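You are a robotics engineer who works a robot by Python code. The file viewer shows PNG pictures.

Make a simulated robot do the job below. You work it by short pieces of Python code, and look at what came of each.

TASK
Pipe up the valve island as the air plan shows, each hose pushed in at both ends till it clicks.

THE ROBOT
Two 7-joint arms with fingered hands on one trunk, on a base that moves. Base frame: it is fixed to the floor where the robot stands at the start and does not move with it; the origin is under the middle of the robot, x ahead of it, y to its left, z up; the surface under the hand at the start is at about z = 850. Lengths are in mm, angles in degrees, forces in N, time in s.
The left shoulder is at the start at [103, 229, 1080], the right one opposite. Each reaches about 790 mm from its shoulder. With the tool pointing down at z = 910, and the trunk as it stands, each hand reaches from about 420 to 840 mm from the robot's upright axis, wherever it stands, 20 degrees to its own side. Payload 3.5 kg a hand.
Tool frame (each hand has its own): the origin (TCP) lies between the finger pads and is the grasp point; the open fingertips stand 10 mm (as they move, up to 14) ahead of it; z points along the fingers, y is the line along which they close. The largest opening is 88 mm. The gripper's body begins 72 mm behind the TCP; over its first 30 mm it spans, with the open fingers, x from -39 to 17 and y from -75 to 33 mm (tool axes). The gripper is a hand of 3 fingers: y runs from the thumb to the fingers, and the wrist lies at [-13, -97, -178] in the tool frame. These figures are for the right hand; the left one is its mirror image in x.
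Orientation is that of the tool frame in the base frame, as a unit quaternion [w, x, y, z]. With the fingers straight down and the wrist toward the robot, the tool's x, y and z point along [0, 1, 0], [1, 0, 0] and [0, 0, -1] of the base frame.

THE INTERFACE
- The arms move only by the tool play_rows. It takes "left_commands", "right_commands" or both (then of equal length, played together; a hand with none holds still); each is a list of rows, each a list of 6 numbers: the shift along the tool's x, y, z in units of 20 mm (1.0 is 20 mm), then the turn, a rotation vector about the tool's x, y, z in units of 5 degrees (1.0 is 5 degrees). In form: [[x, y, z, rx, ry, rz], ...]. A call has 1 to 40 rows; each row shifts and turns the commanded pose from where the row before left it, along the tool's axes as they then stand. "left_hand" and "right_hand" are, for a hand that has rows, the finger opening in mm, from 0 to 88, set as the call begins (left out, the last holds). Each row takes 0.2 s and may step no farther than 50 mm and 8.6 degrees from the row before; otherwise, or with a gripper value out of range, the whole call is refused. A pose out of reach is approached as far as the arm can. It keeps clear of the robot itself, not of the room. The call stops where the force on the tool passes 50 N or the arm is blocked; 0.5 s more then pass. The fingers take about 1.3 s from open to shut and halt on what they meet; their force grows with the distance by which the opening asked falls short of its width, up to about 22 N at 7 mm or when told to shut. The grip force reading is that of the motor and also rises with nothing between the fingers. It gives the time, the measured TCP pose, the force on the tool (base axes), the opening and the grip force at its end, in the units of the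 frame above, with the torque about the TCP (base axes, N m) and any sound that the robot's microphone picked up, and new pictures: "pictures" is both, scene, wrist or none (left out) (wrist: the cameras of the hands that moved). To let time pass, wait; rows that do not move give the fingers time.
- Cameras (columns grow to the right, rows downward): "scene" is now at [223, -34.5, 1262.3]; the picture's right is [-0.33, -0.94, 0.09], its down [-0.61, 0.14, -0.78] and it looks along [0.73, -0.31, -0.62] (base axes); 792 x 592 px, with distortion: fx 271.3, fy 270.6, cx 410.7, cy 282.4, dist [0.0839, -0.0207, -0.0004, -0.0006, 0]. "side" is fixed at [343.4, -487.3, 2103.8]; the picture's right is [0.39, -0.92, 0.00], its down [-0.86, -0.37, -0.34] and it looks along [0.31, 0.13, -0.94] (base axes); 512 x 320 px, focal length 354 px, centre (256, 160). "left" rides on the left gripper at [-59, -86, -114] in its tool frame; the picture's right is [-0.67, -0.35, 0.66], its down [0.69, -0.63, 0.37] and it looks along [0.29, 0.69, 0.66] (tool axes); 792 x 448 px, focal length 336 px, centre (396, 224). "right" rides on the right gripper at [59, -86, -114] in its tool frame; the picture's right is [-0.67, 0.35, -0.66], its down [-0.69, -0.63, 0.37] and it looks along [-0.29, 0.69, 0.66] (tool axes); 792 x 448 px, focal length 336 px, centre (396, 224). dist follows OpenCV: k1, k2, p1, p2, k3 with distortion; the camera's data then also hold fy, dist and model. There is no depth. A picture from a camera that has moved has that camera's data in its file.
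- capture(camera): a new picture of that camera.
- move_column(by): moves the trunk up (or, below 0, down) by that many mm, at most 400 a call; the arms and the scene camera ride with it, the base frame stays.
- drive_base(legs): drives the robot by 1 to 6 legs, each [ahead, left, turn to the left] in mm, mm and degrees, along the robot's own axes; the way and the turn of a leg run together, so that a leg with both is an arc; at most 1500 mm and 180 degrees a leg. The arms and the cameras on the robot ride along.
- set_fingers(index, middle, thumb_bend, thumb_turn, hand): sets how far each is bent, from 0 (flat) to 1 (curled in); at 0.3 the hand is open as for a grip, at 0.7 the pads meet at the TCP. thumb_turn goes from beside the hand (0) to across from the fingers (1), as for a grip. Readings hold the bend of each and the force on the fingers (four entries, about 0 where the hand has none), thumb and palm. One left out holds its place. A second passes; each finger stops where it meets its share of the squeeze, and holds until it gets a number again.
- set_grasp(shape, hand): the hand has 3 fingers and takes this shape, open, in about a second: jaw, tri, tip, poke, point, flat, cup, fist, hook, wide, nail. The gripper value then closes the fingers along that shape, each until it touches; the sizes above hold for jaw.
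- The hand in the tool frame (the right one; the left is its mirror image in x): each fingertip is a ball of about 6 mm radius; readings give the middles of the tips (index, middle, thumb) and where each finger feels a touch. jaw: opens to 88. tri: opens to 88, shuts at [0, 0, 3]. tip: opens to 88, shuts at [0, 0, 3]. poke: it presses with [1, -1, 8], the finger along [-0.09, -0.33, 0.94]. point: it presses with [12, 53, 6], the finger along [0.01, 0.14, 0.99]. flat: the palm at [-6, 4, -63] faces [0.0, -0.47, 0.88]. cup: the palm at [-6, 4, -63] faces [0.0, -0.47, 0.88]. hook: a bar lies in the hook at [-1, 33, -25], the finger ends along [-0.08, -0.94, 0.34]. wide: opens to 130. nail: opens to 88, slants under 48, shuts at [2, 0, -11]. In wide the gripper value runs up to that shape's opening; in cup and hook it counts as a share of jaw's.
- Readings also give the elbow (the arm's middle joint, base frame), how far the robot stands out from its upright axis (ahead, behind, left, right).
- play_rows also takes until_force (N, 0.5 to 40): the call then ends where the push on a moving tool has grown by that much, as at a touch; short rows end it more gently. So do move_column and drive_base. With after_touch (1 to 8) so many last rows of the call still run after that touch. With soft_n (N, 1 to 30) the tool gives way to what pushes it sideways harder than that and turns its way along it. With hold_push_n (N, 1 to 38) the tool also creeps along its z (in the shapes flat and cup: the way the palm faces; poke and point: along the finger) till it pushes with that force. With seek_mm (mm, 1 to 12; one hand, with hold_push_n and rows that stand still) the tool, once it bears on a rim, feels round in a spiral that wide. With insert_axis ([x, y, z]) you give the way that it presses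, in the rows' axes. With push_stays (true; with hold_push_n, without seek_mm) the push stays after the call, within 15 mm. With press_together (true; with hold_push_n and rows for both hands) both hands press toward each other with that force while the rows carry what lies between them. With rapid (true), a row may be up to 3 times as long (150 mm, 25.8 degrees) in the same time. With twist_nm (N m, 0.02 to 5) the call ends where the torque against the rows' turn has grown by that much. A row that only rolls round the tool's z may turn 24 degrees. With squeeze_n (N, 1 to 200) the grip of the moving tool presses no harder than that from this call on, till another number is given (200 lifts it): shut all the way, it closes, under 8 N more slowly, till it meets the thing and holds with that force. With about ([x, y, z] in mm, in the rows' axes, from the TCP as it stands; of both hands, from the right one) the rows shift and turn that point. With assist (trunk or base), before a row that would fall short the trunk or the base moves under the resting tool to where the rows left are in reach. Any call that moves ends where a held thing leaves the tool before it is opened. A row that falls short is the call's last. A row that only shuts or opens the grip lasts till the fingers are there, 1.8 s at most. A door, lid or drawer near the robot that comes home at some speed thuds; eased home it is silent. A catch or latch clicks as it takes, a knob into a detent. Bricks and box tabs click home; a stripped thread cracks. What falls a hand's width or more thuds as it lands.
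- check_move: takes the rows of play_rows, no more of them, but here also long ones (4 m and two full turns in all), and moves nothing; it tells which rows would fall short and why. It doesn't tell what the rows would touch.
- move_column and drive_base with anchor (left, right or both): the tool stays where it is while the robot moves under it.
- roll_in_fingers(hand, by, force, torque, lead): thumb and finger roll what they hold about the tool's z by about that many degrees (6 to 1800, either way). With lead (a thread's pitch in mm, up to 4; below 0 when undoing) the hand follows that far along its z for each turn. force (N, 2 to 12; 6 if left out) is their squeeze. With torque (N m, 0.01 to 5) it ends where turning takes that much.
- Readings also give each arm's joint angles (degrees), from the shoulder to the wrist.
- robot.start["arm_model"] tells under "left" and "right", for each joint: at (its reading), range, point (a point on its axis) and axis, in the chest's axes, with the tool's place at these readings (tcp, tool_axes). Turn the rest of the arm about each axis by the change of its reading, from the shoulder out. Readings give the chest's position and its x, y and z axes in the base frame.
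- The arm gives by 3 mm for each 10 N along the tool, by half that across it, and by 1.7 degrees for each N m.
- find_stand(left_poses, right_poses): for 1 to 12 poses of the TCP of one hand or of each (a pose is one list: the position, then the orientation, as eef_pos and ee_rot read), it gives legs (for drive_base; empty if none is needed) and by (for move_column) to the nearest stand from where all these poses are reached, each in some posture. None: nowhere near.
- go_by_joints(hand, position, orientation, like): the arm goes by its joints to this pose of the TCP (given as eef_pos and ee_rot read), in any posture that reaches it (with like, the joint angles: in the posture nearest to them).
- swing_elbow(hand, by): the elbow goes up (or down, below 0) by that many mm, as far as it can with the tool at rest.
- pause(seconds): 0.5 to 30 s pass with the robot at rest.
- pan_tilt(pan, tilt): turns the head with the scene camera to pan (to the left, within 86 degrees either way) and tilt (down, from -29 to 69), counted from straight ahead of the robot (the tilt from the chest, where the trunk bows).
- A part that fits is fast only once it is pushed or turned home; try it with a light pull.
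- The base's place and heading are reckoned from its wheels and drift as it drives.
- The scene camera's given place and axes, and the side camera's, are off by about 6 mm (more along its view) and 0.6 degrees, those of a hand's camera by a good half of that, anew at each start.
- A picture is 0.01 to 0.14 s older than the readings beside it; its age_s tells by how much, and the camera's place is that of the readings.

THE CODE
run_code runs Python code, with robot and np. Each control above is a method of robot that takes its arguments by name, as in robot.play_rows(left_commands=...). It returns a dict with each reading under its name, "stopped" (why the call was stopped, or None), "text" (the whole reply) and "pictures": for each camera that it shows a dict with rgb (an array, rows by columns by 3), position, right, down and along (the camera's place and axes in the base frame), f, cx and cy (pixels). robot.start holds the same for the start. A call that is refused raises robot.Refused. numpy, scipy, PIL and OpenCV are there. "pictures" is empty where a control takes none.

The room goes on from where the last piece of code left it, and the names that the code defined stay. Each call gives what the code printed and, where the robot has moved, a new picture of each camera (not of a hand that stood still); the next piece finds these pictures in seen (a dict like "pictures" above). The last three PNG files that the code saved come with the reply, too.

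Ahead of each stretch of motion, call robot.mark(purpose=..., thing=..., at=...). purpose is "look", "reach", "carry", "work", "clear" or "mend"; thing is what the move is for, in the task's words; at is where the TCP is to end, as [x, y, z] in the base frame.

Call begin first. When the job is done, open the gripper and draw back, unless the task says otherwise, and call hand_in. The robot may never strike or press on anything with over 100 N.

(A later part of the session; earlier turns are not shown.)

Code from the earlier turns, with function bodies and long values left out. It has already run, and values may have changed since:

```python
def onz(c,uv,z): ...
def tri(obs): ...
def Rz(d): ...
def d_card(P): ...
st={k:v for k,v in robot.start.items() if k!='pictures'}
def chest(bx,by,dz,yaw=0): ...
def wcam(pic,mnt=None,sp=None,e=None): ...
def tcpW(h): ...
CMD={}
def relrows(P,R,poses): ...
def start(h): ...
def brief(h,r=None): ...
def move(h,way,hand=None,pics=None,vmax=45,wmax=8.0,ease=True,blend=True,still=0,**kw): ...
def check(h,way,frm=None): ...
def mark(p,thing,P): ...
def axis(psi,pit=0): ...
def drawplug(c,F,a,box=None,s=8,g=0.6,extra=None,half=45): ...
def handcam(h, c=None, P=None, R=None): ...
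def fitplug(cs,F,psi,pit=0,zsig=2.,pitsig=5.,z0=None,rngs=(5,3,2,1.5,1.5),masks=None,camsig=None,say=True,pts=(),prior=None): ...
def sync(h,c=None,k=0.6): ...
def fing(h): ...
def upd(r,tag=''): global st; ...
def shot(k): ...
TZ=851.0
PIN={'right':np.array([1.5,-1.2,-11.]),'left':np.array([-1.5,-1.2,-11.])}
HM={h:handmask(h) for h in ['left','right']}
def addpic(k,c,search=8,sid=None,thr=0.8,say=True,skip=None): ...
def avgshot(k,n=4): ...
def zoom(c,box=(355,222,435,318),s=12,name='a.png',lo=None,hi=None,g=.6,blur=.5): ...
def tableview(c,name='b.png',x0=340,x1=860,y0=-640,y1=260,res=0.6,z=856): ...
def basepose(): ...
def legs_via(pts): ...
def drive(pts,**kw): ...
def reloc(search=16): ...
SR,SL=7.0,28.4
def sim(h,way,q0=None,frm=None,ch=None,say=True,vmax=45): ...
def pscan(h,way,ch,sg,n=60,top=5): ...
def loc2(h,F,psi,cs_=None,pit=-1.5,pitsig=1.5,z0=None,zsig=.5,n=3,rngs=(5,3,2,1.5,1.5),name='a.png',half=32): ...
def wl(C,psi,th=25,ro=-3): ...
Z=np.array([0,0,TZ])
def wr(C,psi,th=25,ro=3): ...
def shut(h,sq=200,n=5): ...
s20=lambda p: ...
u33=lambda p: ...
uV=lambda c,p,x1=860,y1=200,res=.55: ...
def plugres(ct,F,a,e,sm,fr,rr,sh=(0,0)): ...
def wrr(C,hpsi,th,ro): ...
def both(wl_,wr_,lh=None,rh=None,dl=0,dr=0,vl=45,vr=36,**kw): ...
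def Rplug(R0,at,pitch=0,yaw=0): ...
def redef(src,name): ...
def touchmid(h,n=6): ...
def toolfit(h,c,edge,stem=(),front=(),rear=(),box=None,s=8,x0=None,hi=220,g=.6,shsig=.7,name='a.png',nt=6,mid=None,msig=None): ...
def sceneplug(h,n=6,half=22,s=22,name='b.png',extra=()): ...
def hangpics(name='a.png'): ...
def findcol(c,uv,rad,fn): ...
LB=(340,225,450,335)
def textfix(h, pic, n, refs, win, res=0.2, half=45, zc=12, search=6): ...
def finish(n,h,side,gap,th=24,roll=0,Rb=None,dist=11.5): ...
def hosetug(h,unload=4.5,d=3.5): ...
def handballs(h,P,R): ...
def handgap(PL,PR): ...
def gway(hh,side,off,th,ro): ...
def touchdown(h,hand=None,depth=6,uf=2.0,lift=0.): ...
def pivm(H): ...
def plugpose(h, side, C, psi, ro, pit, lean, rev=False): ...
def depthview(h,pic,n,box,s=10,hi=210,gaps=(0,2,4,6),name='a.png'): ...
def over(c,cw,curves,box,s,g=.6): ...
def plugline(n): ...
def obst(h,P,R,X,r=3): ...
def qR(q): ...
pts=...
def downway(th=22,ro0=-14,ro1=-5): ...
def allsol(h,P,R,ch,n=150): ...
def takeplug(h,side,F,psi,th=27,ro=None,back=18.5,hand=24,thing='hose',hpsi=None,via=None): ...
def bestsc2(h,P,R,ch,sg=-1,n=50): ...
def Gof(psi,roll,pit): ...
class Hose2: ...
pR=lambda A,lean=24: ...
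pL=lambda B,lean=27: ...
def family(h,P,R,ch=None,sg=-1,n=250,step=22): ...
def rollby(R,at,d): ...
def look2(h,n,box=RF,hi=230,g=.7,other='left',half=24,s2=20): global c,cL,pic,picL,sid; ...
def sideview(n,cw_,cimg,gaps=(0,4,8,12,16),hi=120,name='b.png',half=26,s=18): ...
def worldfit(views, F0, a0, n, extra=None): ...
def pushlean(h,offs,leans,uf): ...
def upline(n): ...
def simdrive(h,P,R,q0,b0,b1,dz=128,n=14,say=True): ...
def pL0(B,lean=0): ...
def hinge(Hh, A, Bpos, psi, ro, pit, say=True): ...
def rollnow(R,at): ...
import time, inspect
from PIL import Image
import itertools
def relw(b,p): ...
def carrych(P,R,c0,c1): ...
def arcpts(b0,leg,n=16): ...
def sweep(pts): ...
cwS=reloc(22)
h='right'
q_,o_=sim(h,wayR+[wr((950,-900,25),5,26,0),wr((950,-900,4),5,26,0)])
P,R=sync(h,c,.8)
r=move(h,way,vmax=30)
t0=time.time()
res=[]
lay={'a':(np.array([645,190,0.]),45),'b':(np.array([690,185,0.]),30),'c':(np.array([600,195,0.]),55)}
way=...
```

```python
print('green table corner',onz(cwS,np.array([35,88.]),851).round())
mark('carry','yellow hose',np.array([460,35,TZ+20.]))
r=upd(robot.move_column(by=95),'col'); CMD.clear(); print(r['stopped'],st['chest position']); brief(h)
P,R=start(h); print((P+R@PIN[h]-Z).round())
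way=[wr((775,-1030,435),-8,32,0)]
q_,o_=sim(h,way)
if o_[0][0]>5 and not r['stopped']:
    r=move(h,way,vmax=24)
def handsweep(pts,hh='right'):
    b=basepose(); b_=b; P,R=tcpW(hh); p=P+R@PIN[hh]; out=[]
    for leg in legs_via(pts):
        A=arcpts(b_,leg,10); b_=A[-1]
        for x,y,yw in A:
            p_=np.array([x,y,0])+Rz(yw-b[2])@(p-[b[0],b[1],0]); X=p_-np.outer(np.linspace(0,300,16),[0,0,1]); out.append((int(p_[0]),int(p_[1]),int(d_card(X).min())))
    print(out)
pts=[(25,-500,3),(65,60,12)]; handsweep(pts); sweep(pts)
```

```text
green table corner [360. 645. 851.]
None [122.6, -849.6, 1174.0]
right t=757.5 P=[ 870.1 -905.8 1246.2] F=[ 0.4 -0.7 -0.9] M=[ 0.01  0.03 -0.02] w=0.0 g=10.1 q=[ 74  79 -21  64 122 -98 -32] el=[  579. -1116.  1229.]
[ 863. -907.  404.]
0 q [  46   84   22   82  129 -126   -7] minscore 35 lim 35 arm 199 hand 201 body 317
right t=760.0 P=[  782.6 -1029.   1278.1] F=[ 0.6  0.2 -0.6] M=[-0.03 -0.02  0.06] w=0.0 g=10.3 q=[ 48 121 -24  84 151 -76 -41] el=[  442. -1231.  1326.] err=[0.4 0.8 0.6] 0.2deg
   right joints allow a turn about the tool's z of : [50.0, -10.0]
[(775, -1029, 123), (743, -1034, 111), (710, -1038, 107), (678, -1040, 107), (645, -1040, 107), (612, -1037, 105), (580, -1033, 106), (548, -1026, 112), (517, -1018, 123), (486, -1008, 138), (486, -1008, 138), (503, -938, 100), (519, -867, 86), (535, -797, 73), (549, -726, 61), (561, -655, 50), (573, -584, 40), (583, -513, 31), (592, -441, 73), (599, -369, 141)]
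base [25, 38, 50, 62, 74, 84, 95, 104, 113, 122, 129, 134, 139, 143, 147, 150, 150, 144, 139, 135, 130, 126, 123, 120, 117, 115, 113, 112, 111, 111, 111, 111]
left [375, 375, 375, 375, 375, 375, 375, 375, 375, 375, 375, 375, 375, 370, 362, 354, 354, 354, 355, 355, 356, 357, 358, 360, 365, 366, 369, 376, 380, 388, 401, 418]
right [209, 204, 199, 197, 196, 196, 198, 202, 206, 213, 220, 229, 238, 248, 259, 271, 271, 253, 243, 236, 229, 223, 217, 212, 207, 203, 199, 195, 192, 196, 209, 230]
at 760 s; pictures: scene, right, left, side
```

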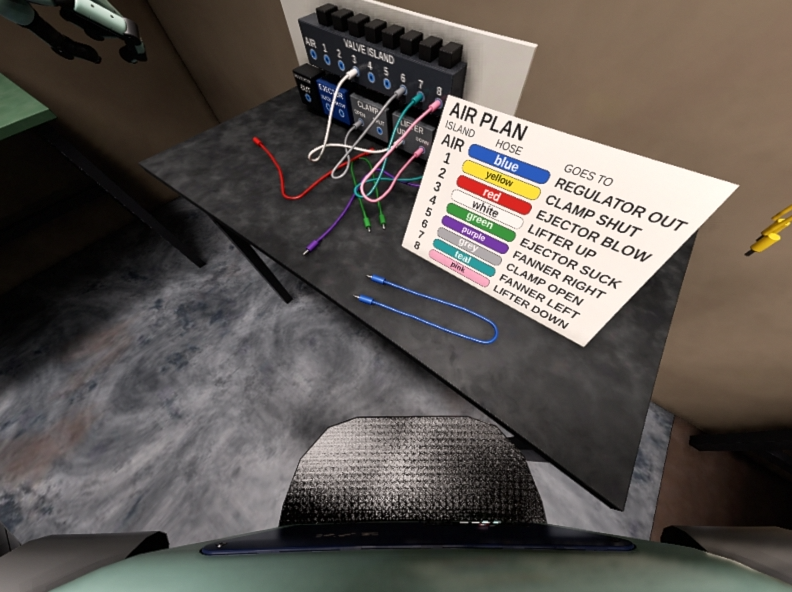

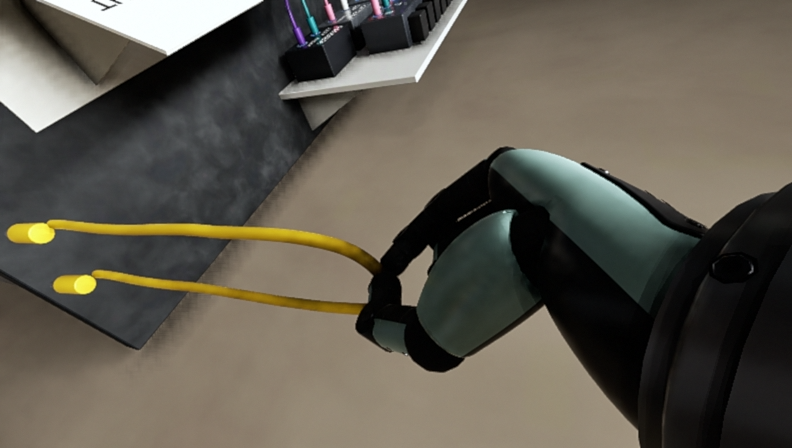

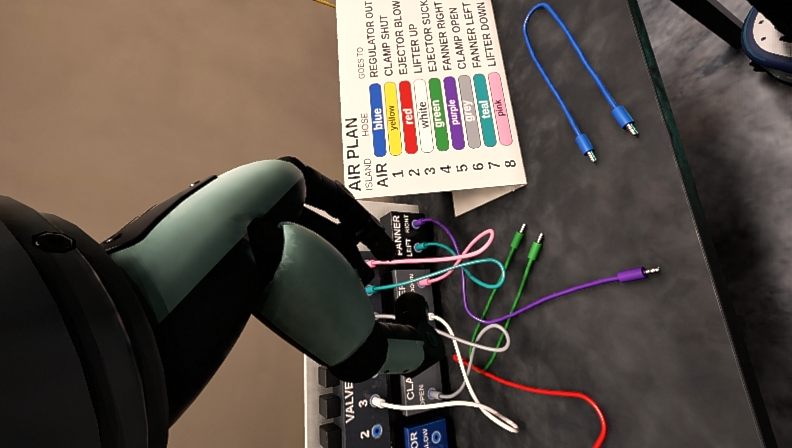

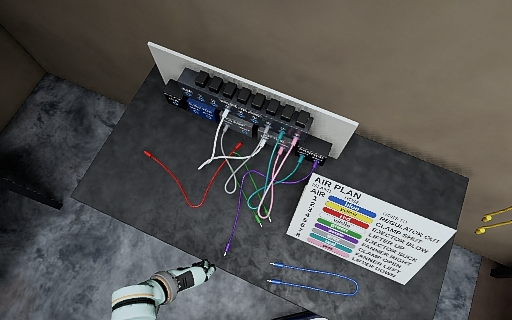

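```python
pts=[(25,-500,3),(30,-90,4),(65,60,12)]; handsweep(pts)
r=drive(pts); print(basepose()); brief(h)
cwS=reloc(25); P,R=start(h); print((P+R@PIN[h]-Z).round())
```

```text
[(775, -1029, 123), (743, -1034, 111), (710, -1038, 107), (678, -1040, 107), (645, -1040, 107), (612, -1037, 105), (580, -1033, 106), (548, -1026, 112), (517, -1018, 123), (486, -1008, 138), (486, -1008, 138), (487, -961, 117), (489, -915, 112), (491, -868, 111), (493, -822, 109), (494, -775, 108), (496, -729, 107), (497, -682, 105), (498, -636, 104), (499, -590, 103), (499, -590, 103), (512, -566, 92), (524, -542, 82), (536, -518, 71), (548, -493, 64), (559, -469, 66), (569, -444, 78), (580, -419, 96), (590, -394, 118), (599, -369, 141)]
legs [[30.1, 361.3, -32.3], [30.0, 408.9, 1.0], [55.6, 143.8, 8.0]]
(np.float64(52.13589589634976), np.float64(61.47962869206524), np.float64(12.81065746674635))
right t=768.3 P=[ 600.3 -363.9 1278.6] F=[ 0.  -0.3 -0.3] M=[ 0.02 -0.03  0.  ] w=0.0 g=9.6 q=[ 47 121 -24  84 151 -76 -41] el=[ 212. -424. 1325.]
scene 8 ports; offset [ 0.1  6.9 -3.5] spread [0.  1.3 2. ] ncc 0.91 
rms 0.18 panel [ 827.05   -1.04 1027.82  902.8 ] +- [0. 0. 0. 0.] pitch -49.97 stand [17.75  5.85 -1.46] +- [1.42 2.71 0.2 ]
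base [59.4 59.9 12.3]
[ 597. -368.  436.]
at 769 s; pictures: scene, right, left, side
```

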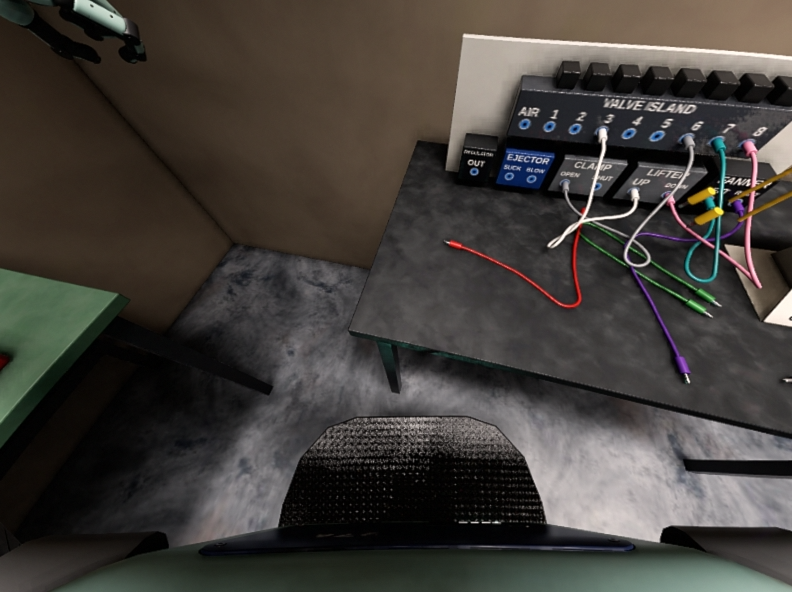

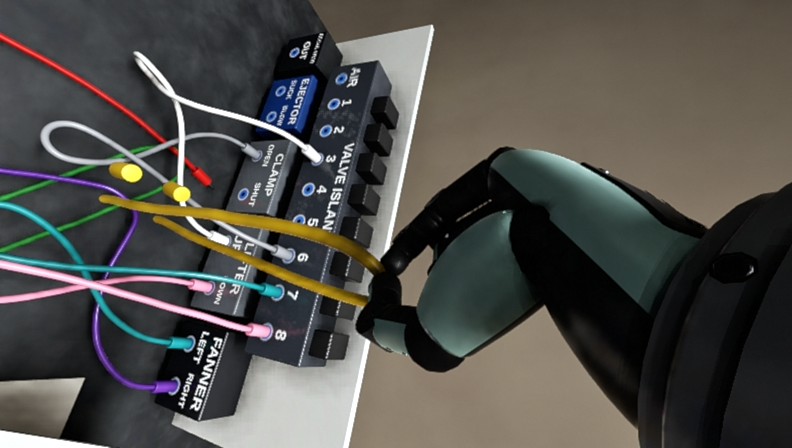

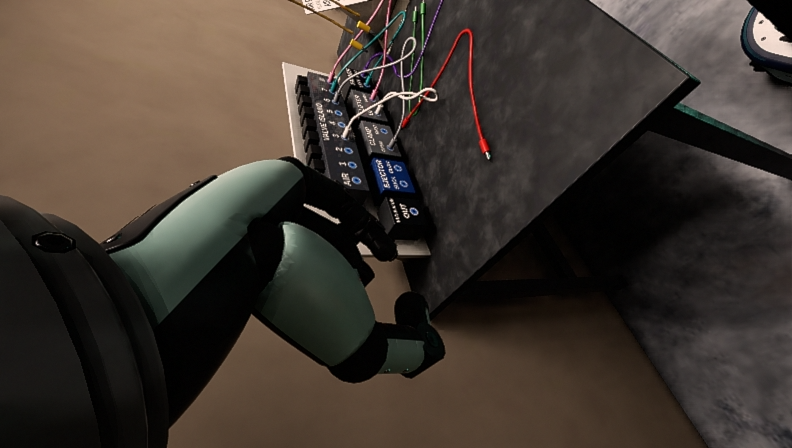

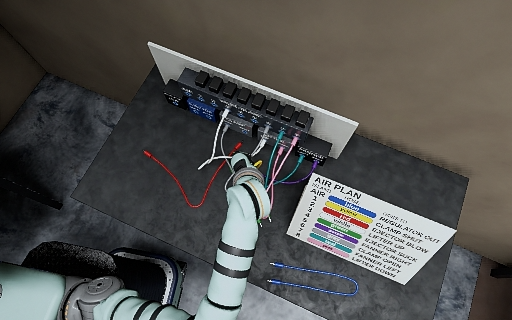

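```python
h='right'; aF=np.array([455,28,0.]); d=axis(30,0)
w1=[wr((600,-80,430),-45,26,0),wr(aF+312*d+[0,0,338],-60,20,-3)]
w2=[wr(aF+265*d+[0,0,283],-60,19,-7),wr(aF+180*d+[0,0,208],-60,17,-14),wr(aF+80*d+[0,0,103],-60,15,-21),wr(aF+12*d+[0,0,30],-60,15,-24),wr(aF+[0,0,14],-60,15,-24)]
q_,o_=sim(h,w1+w2); print(check(h,w1+w2)); print([handgap(start('left'),w) for w in w1+w2])
if min(o[0] for o in o_[1:])>8:
    mark('carry','yellow hose',w2[-1][0]); r=move(h,w1,vmax=30)
```

```text
0 q [  90   70  -34  105  118 -123   51] minscore 25 lim 25 arm 303 hand 270 body 221
1 q [119  14 -91  24 114 -85  37] minscore 4 lim 4 arm 323 hand 167 body 127
2 q [114  29 -89  58 108 -88  57] minscore 26 lim 26 arm 312 hand 169 body 163
3 q [  98   38  -74   86  103 -104   77] minscore 49 lim 49 arm 295 hand 197 body 199
4 q [  71   39  -59  107   99 -125   94] minscore 37 lim 37 arm 205 hand 108 body 248
5 q [  54   38  -57  117   92 -133   99] minscore 27 lim 27 arm 126 hand 33 body 205
6 q [  48   36  -54  118   89 -136   98] minscore 26 lim 26 arm 99 hand 17 body 187
('every row is in reach', 24)
[np.float64(457.0), np.float64(211.0), np.float64(212.0), np.float64(243.0), np.float64(294.0), np.float64(349.0), np.float64(363.0)]
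at 771 s; pictures: scene, side
```

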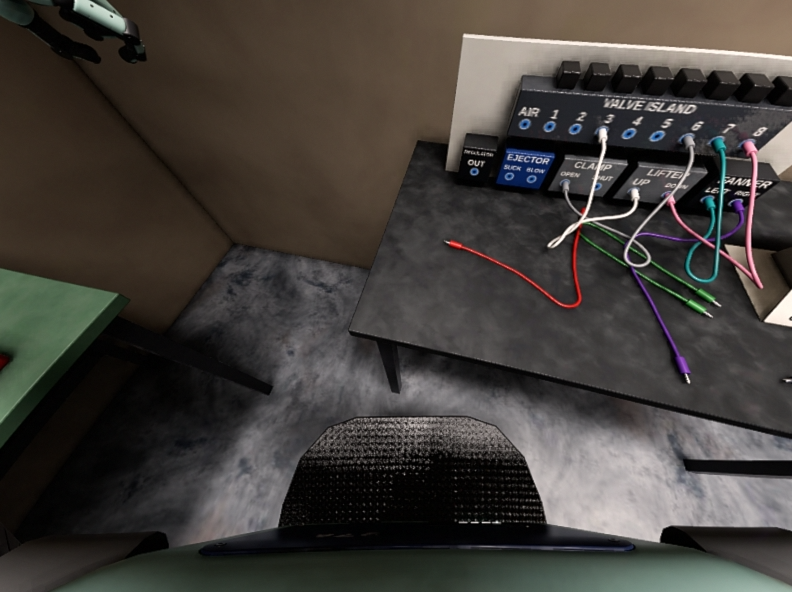

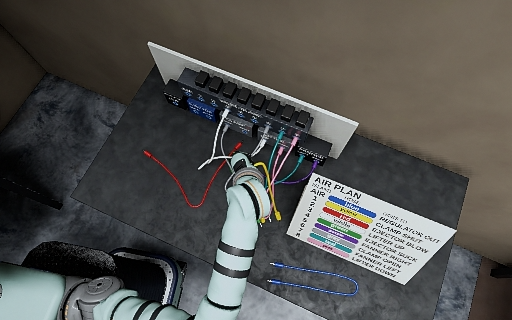

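```python
aF=np.array([450,28,0.])
w1=[wr((600,-80,425),-45,26,0),wr(aF+288*d+[0,0,330],-60,20,-3)]
q_,o_=sim(h,w1)
if min(o[0] for o in o_[1:])>8:
    mark('carry','yellow hose',w2[-1][0]); r=move(h,w1,vmax=30)
```

```text
0 q [  89   70  -34  105  117 -122   51] minscore 25 lim 25 arm 303 hand 269 body 221
1 q [118  26 -89  50 110 -87  52] minscore 30 lim 30 arm 321 hand 181 body 161
right t=777.2 P=[ 701.9  164.8 1171. ] F=[-0.9 -0.2 -0.7] M=[ 0.04  0.03 -0.03] w=0.0 g=9.4 q=[ 106   23  -58   53   90 -106   56] el=[ 457.  -74. 1262.] err=[-0.7 -3.  -0.1] 0.4deg
   right joints allow a turn about the tool's z of : [50.0, -40.0]
at 777 s; pictures: scene, right, side
```

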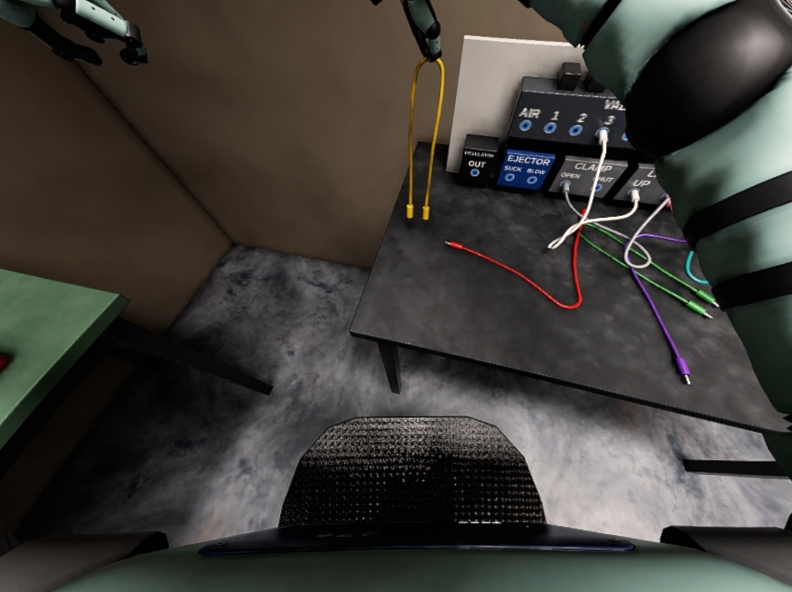

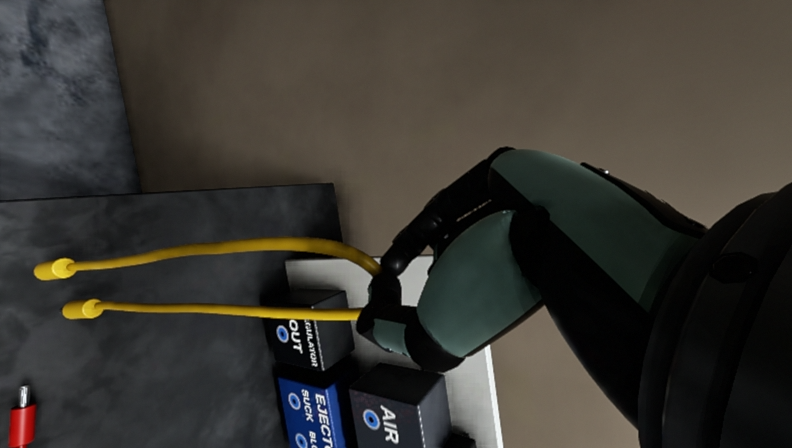

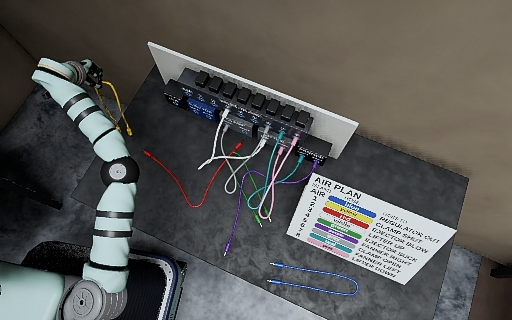

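```python
cs_=wcam(addpic('scene',seen['scene'],say=False)); cr=handcam(h,seen['right'],*sync(h,seen['right']))
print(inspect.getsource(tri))
for a_,b_ in (((410,207),(64,268)),((426,208),(91,308))):
    print(tri([cs_,cr],[np.array(a_,float),np.array(b_,float)]))
```

```text
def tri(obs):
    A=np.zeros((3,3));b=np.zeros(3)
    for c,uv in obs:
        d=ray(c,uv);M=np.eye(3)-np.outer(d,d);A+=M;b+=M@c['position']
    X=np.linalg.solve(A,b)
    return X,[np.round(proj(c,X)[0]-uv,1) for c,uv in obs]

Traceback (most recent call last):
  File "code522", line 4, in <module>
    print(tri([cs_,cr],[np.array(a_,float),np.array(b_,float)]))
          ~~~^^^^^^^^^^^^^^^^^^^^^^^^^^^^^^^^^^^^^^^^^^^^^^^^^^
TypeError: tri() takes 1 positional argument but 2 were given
at 777 s; pictures: none, as the robot has not moved
```

```python
for a_,b_ in (((410,207),(64,268)),((426,208),(91,308))):
    X,e=tri([(cs_,np.array(a_,float)),(cr,np.array(b_,float))]); print((X-Z).round(1),e)
P,R=start(h); print((P+R@PIN[h]-Z).round())
```

```text
[651.7 188.3  75.1] [array([-0.1,  0. ]), array([0.2, 0.2])]
[662.1 153.6  69.3] [array([-0.2,  0.1]), array([0.5, 0.5])]
[699. 171. 330.]
at 777 s; pictures: none, as the robot has not moved
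```

```python
w2=[wr(aF+312*d+[0,0,306],-60,20,9),wr(aF+285*d+[0,0,284],-60,19,6),wr(aF+195*d+[0,0,222],-60,17,-7),wr(aF+85*d+[0,0,122],-60,15,-18),wr(aF+14*d+[0,0,34],-60,15,-23),wr(aF+[0,0,15],-60,15,-23)]
q_,o_=sim(h,w2)
if min(o[0] for o in o_)>8:
    mark('carry','yellow hose',w2[-1][0]); r=move(h,w2,vmax=26,wmax=5)
```

```text
0 q [110  29 -81  60  86 -81  62] minscore 36 lim 36 arm 309 hand 165 body 192
1 q [114  33 -92  70  92 -76  68] minscore 50 lim 50 arm 312 hand 175 body 196
2 q [  96   39  -71   90   96 -104   79] minscore 54 lim 54 arm 303 hand 192 body 213
3 q [  71   39  -57  110  100 -128   97] minscore 34 lim 34 arm 207 hand 129 body 230
4 q [  52   37  -55  119   92 -136  101] minscore 25 lim 25 arm 119 hand 37 body 199
5 q [  45   34  -53  120   88 -139  100] minscore 24 lim 24 arm 89 hand 18 body 179
right t=782.8 P=[447.   23.3 856.8] F=[ 0.1 -0.3  0.2] M=[-0.04 -0.01 -0.01] w=0.0 g=10.4 q=[  70   45  -79  122   88 -110  103] el=[ 453. -242. 1103.] err=[-2.6  0.4  0.7] 0.4deg
   right joints allow a turn about the tool's z of : [80.0, -130.0]
at 783 s; pictures: scene, right, side
```

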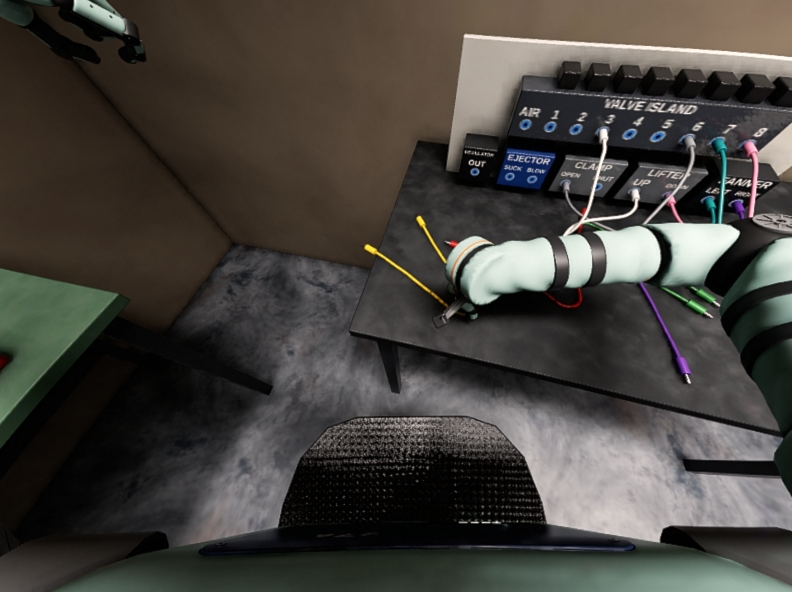

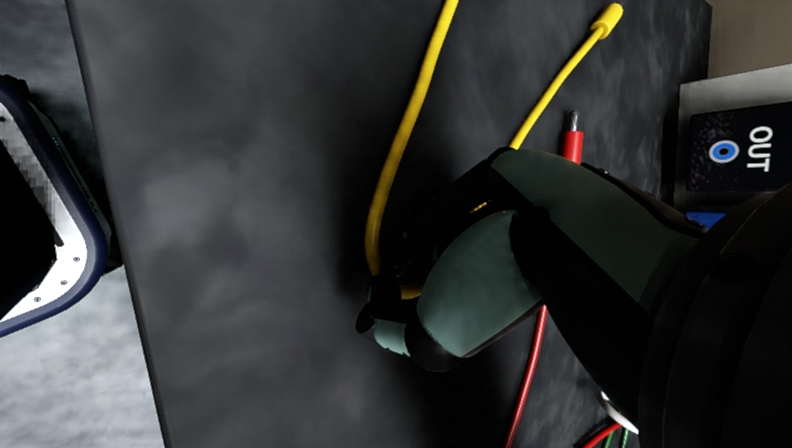

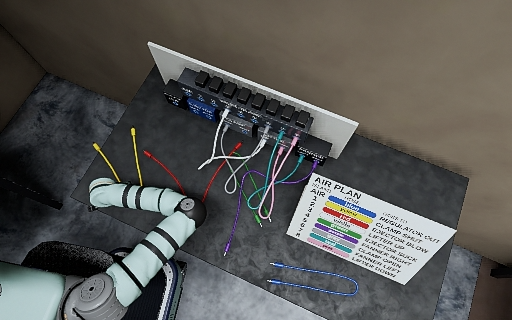

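```python
cwS=reloc(); tableview(cwS,'a.png',380,860,-120,340,res=.5,z=857)
```

```text
scene 8 ports; offset [ 0.   0.6 -0. ] spread [0.  0.1 0.1] ncc 0.92 
rms 0.16 panel [ 827.05   -1.04 1027.82  902.8 ] +- [0. 0. 0. 0.] pitch -49.97 stand [17.6   5.56 -1.46] +- [0.86 1.73 0.13]
base [59.3 59.4 12.3]
at 783 s; pictures: a.png
```

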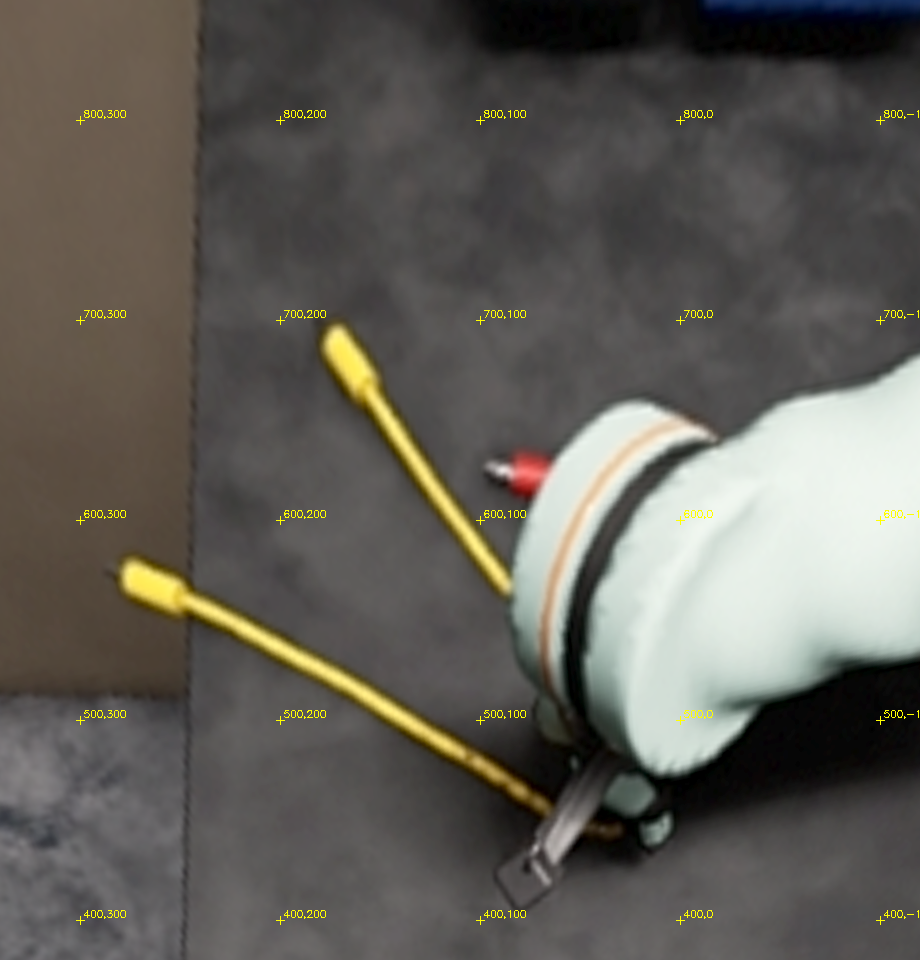

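```python
h='left'
way=[wl((505,345,230),45,25,-2),wl((552,250,80),63,25,-3)]
q_,o_=sim(h,way+[wl((566,259,7),63,25,-3)]); print([handgap(w,start('right')) for w in way+[wl((566,259,7),63,25,-3)]])
if min(o[0] for o in o_)>8:
    mark('reach','yellow hose',wl((566,259,7),63,25,-3)[0]); r=move(h,way,hand=24)
    F,psi,pit=loc2(h,[573,275,TZ+5],64,wcam(addpic('scene',avgshot('scene',3),say=False)),pit=-4,pitsig=8,z0=TZ+4,zsig=5,rngs=(7,5,3,2,1.5))
```

```text
0 q [  47   34   -5  121   93 -127   25] minscore 23 lim 23 arm 242 hand 254 body 243
1 q [  37   12  -24  109   39 -106   25] minscore 23 lim 23 arm 102 hand 92 body 107
2 q [ 37  22 -36 100  34 -86  28] minscore 39 lim 39 arm 96 hand 20 body 138
[np.float64(236.0), np.float64(99.0), np.float64(121.0)]
left t=786.0 P=[559.  252.2 922.3] F=[-1.   0.5  0. ] M=[0.   0.02 0.01] w=24.0 g=0.3 q=[ 59  41 -56 111  52 -92  56] el=[ 275.  482. 1054.] err=[ 2.8 -2.3  0.6] 0.3deg
   left joints allow a turn about the tool's z of : [280.0, -110.0]
plug [573.3 275.6 850.6] psi 65.4 pit -4.3 cam shifts [ 0.   0.   0.1 -0.6]
at 786 s; pictures: scene, left, side, a.png
```

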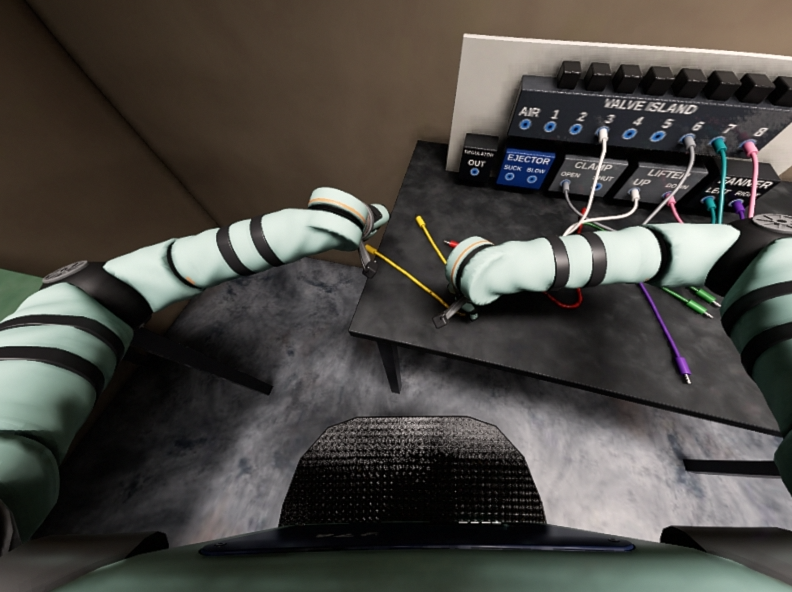

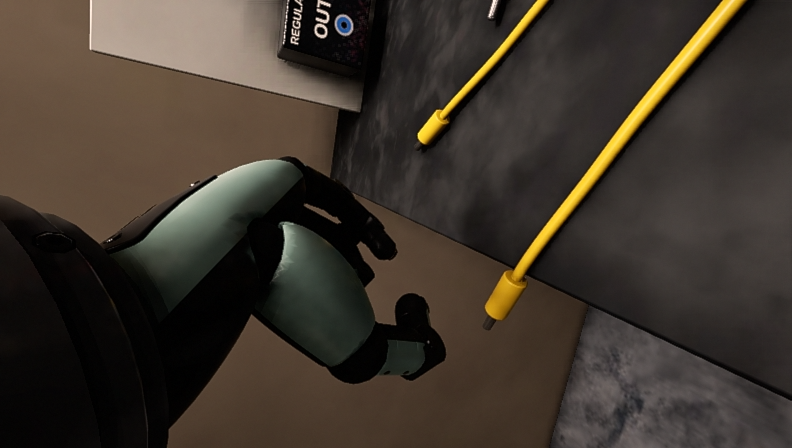

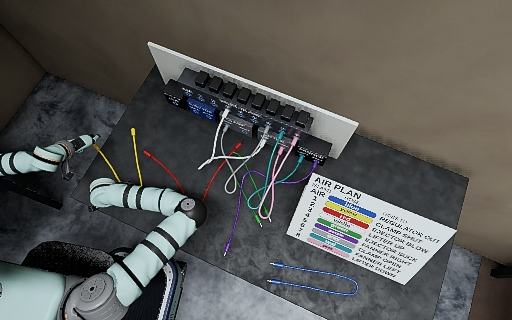

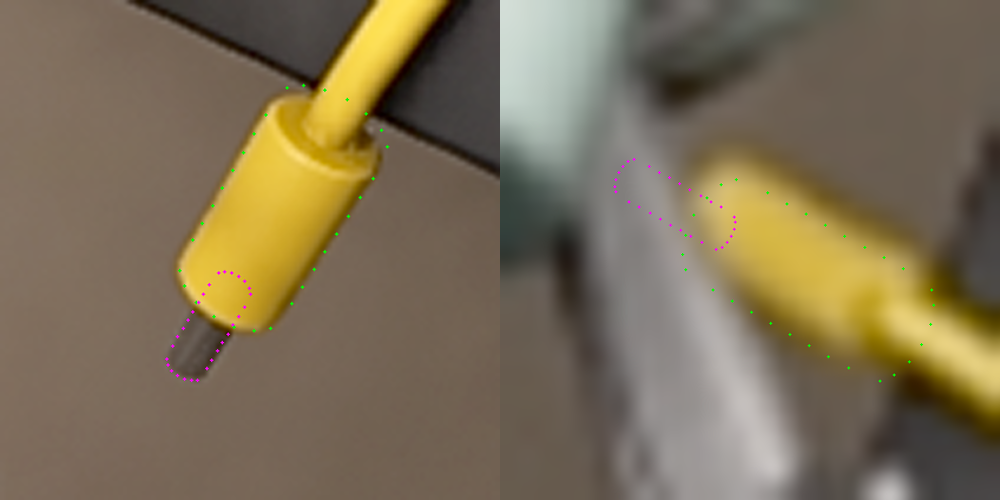

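```python
F,psi,pit=loc2(h,F,psi,None,pit=-9,pitsig=5,z0=TZ-1.8,zsig=1,rngs=(4,3,2,1.5))
cw=loc2.cw; print([ (onz(cw,np.array(u,float),TZ)-Z).round(1) for u in ((420,213),(500,259),(600,308))])
a_=axis(psi,pit); print('rear',(F-SL*a_-Z).round(1),'pinch',(F-17.5*a_-Z).round(1))
```

```text
plug [575.2 275.5 849.3] psi 61.3 pit -9.4 cam shifts [-0. -0.]
[array([683.1, 234.9,   0. ]), array([579.3, 244.4,   0. ]), array([515.7, 246.8,   0. ])]
rear [561.8 250.9   3. ] pinch [566.9 260.3   1.2]
at 786 s; pictures: a.png
```

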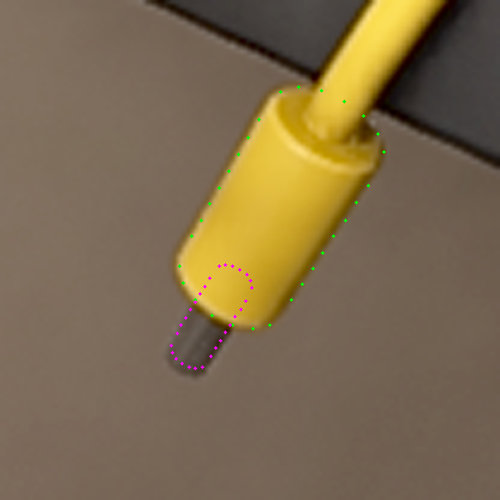

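```python
C=F-18*a_-[0,0,.6]; Pg,Rg=plugpose(h,-1,C-Z,psi,-3,pit,26); mark('reach','yellow hose',Pg)
r=move(h,[(Pg+[0,0,24],Rg),(Pg+[0,0,2],Rg)],vmax=20,hand=21,still=1)
c=shot(h); P,R=sync(h,c,.8); d_=C-(P+R@PIN[h]); print('off',d_.round(1),'touch',st.get(h+'_touch'))
cw=handcam(h,c,P,R); Image.fromarray(drawplug(cw,F,a_,half=50)).save('a.png')
```

```text
left t=787.7 P=[570.  264.5 845.6] F=[0.2 0.5 0.3] M=[0.01 0.04 0.01] w=20.2 g=0.0 q=[ 52  40 -57 100  47 -72  46] el=[ 257.  484. 1026.] err=[-0.3  1.4  2. ] 0.6deg
   left joints allow a turn about the tool's z of : [260.0, -110.0]
off [-0.1 -1.4 -3. ] touch None
at 788 s; pictures: scene, left, side, a.png
```

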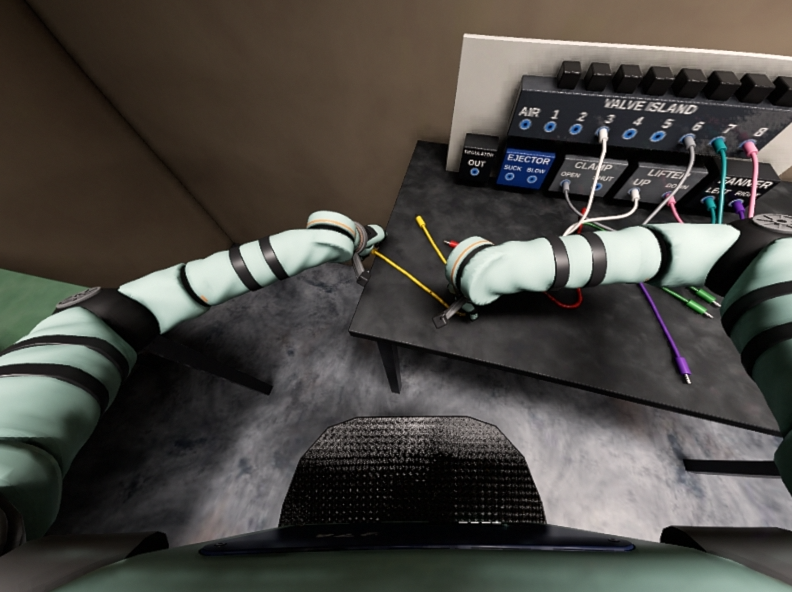

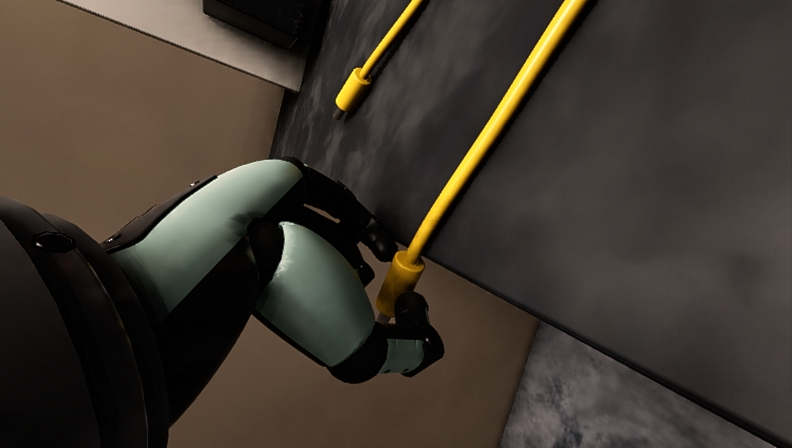

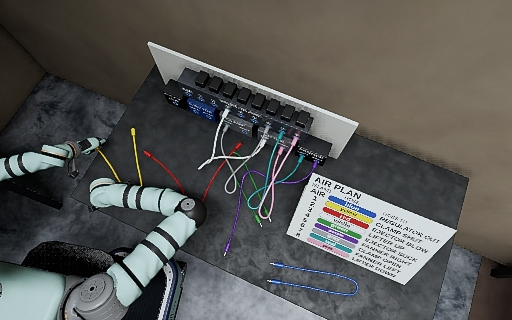

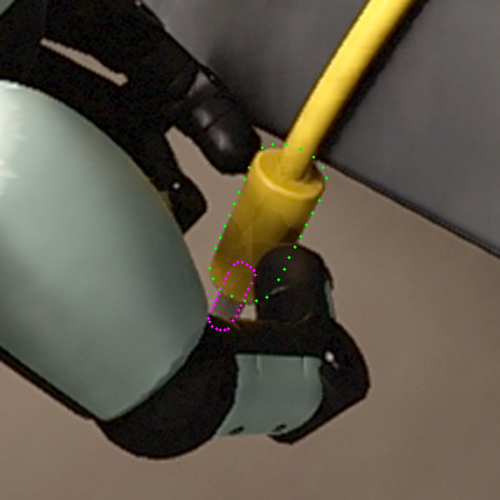

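```python
hm=HM[h]; mk=lambda uv,X: hm[np.clip(uv[:,1].astype(int),0,447),np.clip(uv[:,0].astype(int),0,791)]==0
F2,psi2,pit2=fitplug([loc2.cw,cw],F.copy(),psi,pit,zsig=2,pitsig=5,masks=[mk,mk],camsig=[1.2,.5],rngs=(3,2,1.5))
C=F2-18*axis(psi2,pit2)-[0,0,.7]; d_=C-(P+R@PIN[h]); print(d_.round(1))
if np.abs(d_).max()<6:
    rows=relrows(P,R,[(P+d_*.6,R),(P+d_,R)])+[[0]*6]*4; CMD[h]=(P+d_,R)
    r=upd(robot.play_rows(left_commands=rows[:2])); r=shut(h,200,4)
    Image.fromarray(zoom(shot(h),LB,8,None,hi=230,g=.7)).save('a.png')
```

```text
plug [575.1 275.4 849.4] psi 61.1 pit -9.7 cam shifts [-0. -0.  0.  0.]
[-0.2 -1.4 -3. ]
left t=790.1 P=[570.7 264.  841.7] F=[1.4 2.4 3.9] M=[-0.11  0.    0.03] w=9.1 g=21.7 q=[ 52  40 -57 100  47 -71  46] el=[ 256.  483. 1024.] err=[0.5 0.8 0. ] 0.2deg
   left_mean force : [1.12, 2.84, 4.31]
   left_touch : [[-0.9, 6.3, -7.4], None, [-1.1, -7.6, -8.8]]
   right_mean force : [-0.31, -0.08, 0.04]
   left joints allow a turn about the tool's z of : [260.0, -110.0]
  tips [[-2.9, 9.3, -11.5], [6.9, -3.4, -46.7], [-1.6, -12.2, -12.1]] ff [20.0, 0.1, 0.1, 0.0, 17.0, 0.1] touch [[-0.9, 6.3, -7.4], None, [-1.1, -7.6, -8.8]]
at 790 s; pictures: scene, left, side, a.png
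```

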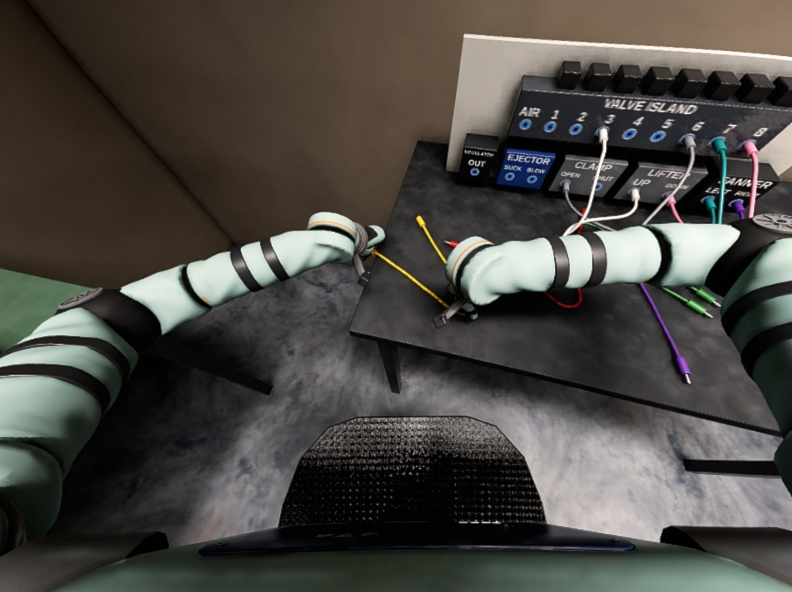

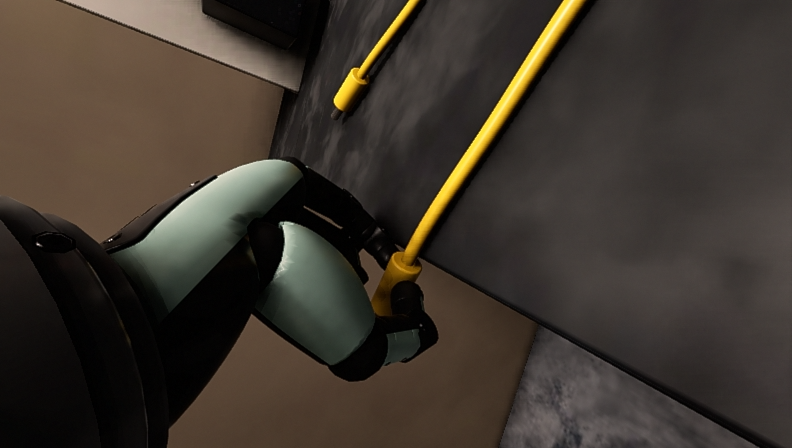

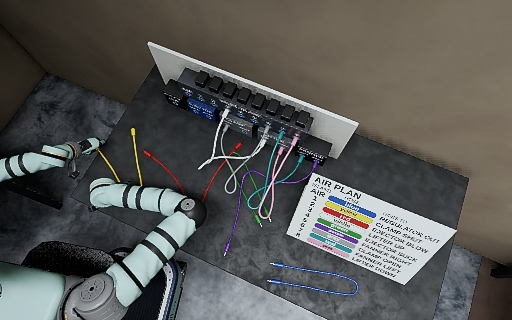

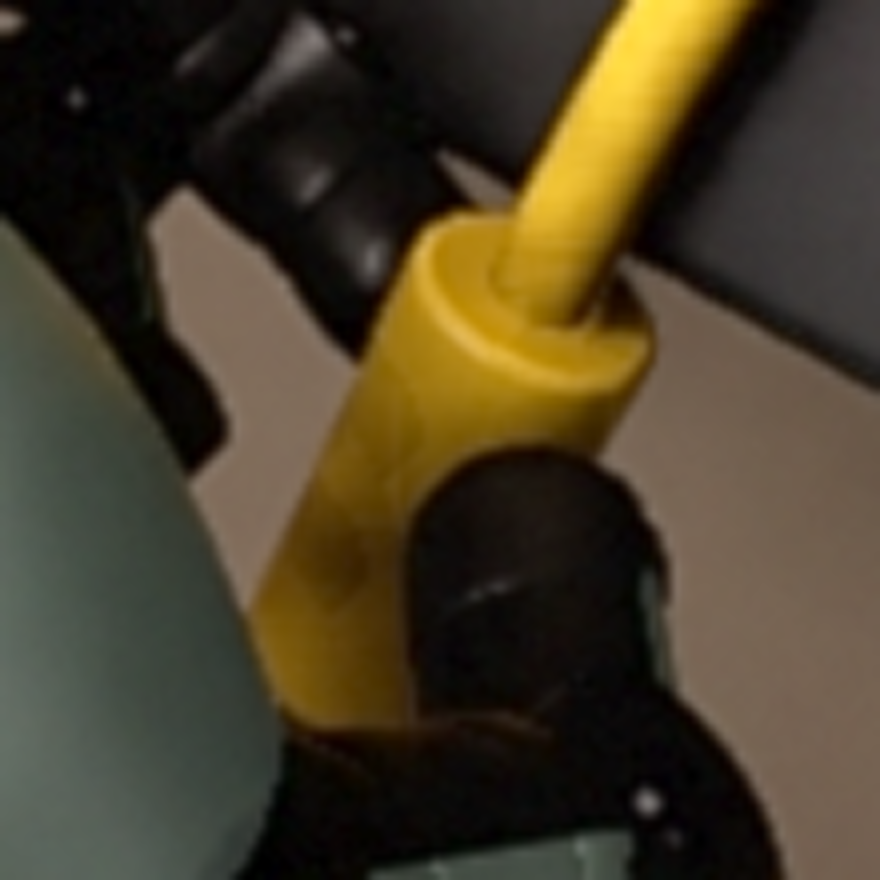

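```python
PL,RL=start('left'); PRr,RRr=start('right')
wayL=[(PL+[0,1,6],RL),plugpose('left',-1,C-Z+[0,0,20],psi,-3,0,26)]
wayR=[(PRr+[0,0,8],RRr),wr((480,35,75),-45,17,-16),wr((665,148,82),33,25,3)]
q_,o_=sim('right',wayR+[wr((680,164,7),33,25,3)]); print([handgap(wayL[-1],w) for w in wayR+[wr((680,164,7),33,25,3)]])
if min(o[0] for o in o_)>8:
    mark('reach','yellow hose',wr((680,164,7),33,25,3)[0])
    r=both(wayL,wayR,rh=24,dl=0,dr=2,vl=8,vr=38); fing('left')
    cwS=reloc(); tableview(cwS,'b.png',380,860,-120,340,res=.5,z=857)
```

```text
0 q [  64   43  -71  121   89 -119  102] minscore 23 lim 23 arm 168 hand 26 body 185
1 q [  51   38  -48  125   87 -132   81] minscore 19 lim 19 arm 119 hand 55 body 185
2 q [ 70  29 -48  57 121 -75 -71] minscore 23 lim 23 arm 32 hand 86 body 129
3 q [ 75  19 -64  31 138 -67 -94] minscore 11 lim 11 arm 132 hand 19 body 218
[np.float64(122.0), np.float64(124.0), np.float64(72.0), np.float64(63.0)]
left t=793.8 P=[570.9 264.1 861.7] F=[-0.4  0.4 -1. ] M=[-0.03 -0.01 -0.02] w=9.2 g=9.6 q=[ 53  39 -58 104  42 -80  49] el=[ 259.  479. 1026.] err=[-0.  -0.3 -0.8] 0.4deg
right t=793.8 P=[667.7 151.8 923.6] F=[-1.  -0.6 -0.3] M=[-0.01 -0.02  0.  ] w=25.0 g=0.1 q=[ 70  30 -50  59 122 -74 -71] el=[ 460. -168. 1088.] err=[-1.4 -0.8 -0.1] 0.5deg
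  tips [[-2.9, 9.3, -11.5], [7.0, -1.1, -49.4], [-1.6, -12.2, -12.1]] ff [8.6, 0.0, 0.1, 0.0, 8.6, 0.1] touch [[-1.9, 5.9, -9.8], None, [-2.4, -8.1, -10.7]]
scene 4 ports; offset [ 0.   0.1 -0.2] spread [0.  0.1 0.1] ncc 0.92 {'1': ([0.2, -0.2], 0.92, 1.0), '2': ([0.1, -0.2], 0.93, 1.0), '4': ([0.1, -0.1], 0.94, 1.0), '5': ([0.1, -0.1], 0.95, 1.0)}
rms 0.16 panel [ 827.05   -1.04 1027.82  902.8 ] +- [0. 0. 0. 0.] pitch -49.97 stand [17.6   5.45 -1.46] +- [0.7  1.35 0.1 ]
base [62.2 59.3 12.3]
at 794 s; pictures: scene, right, left, side, b.png
```

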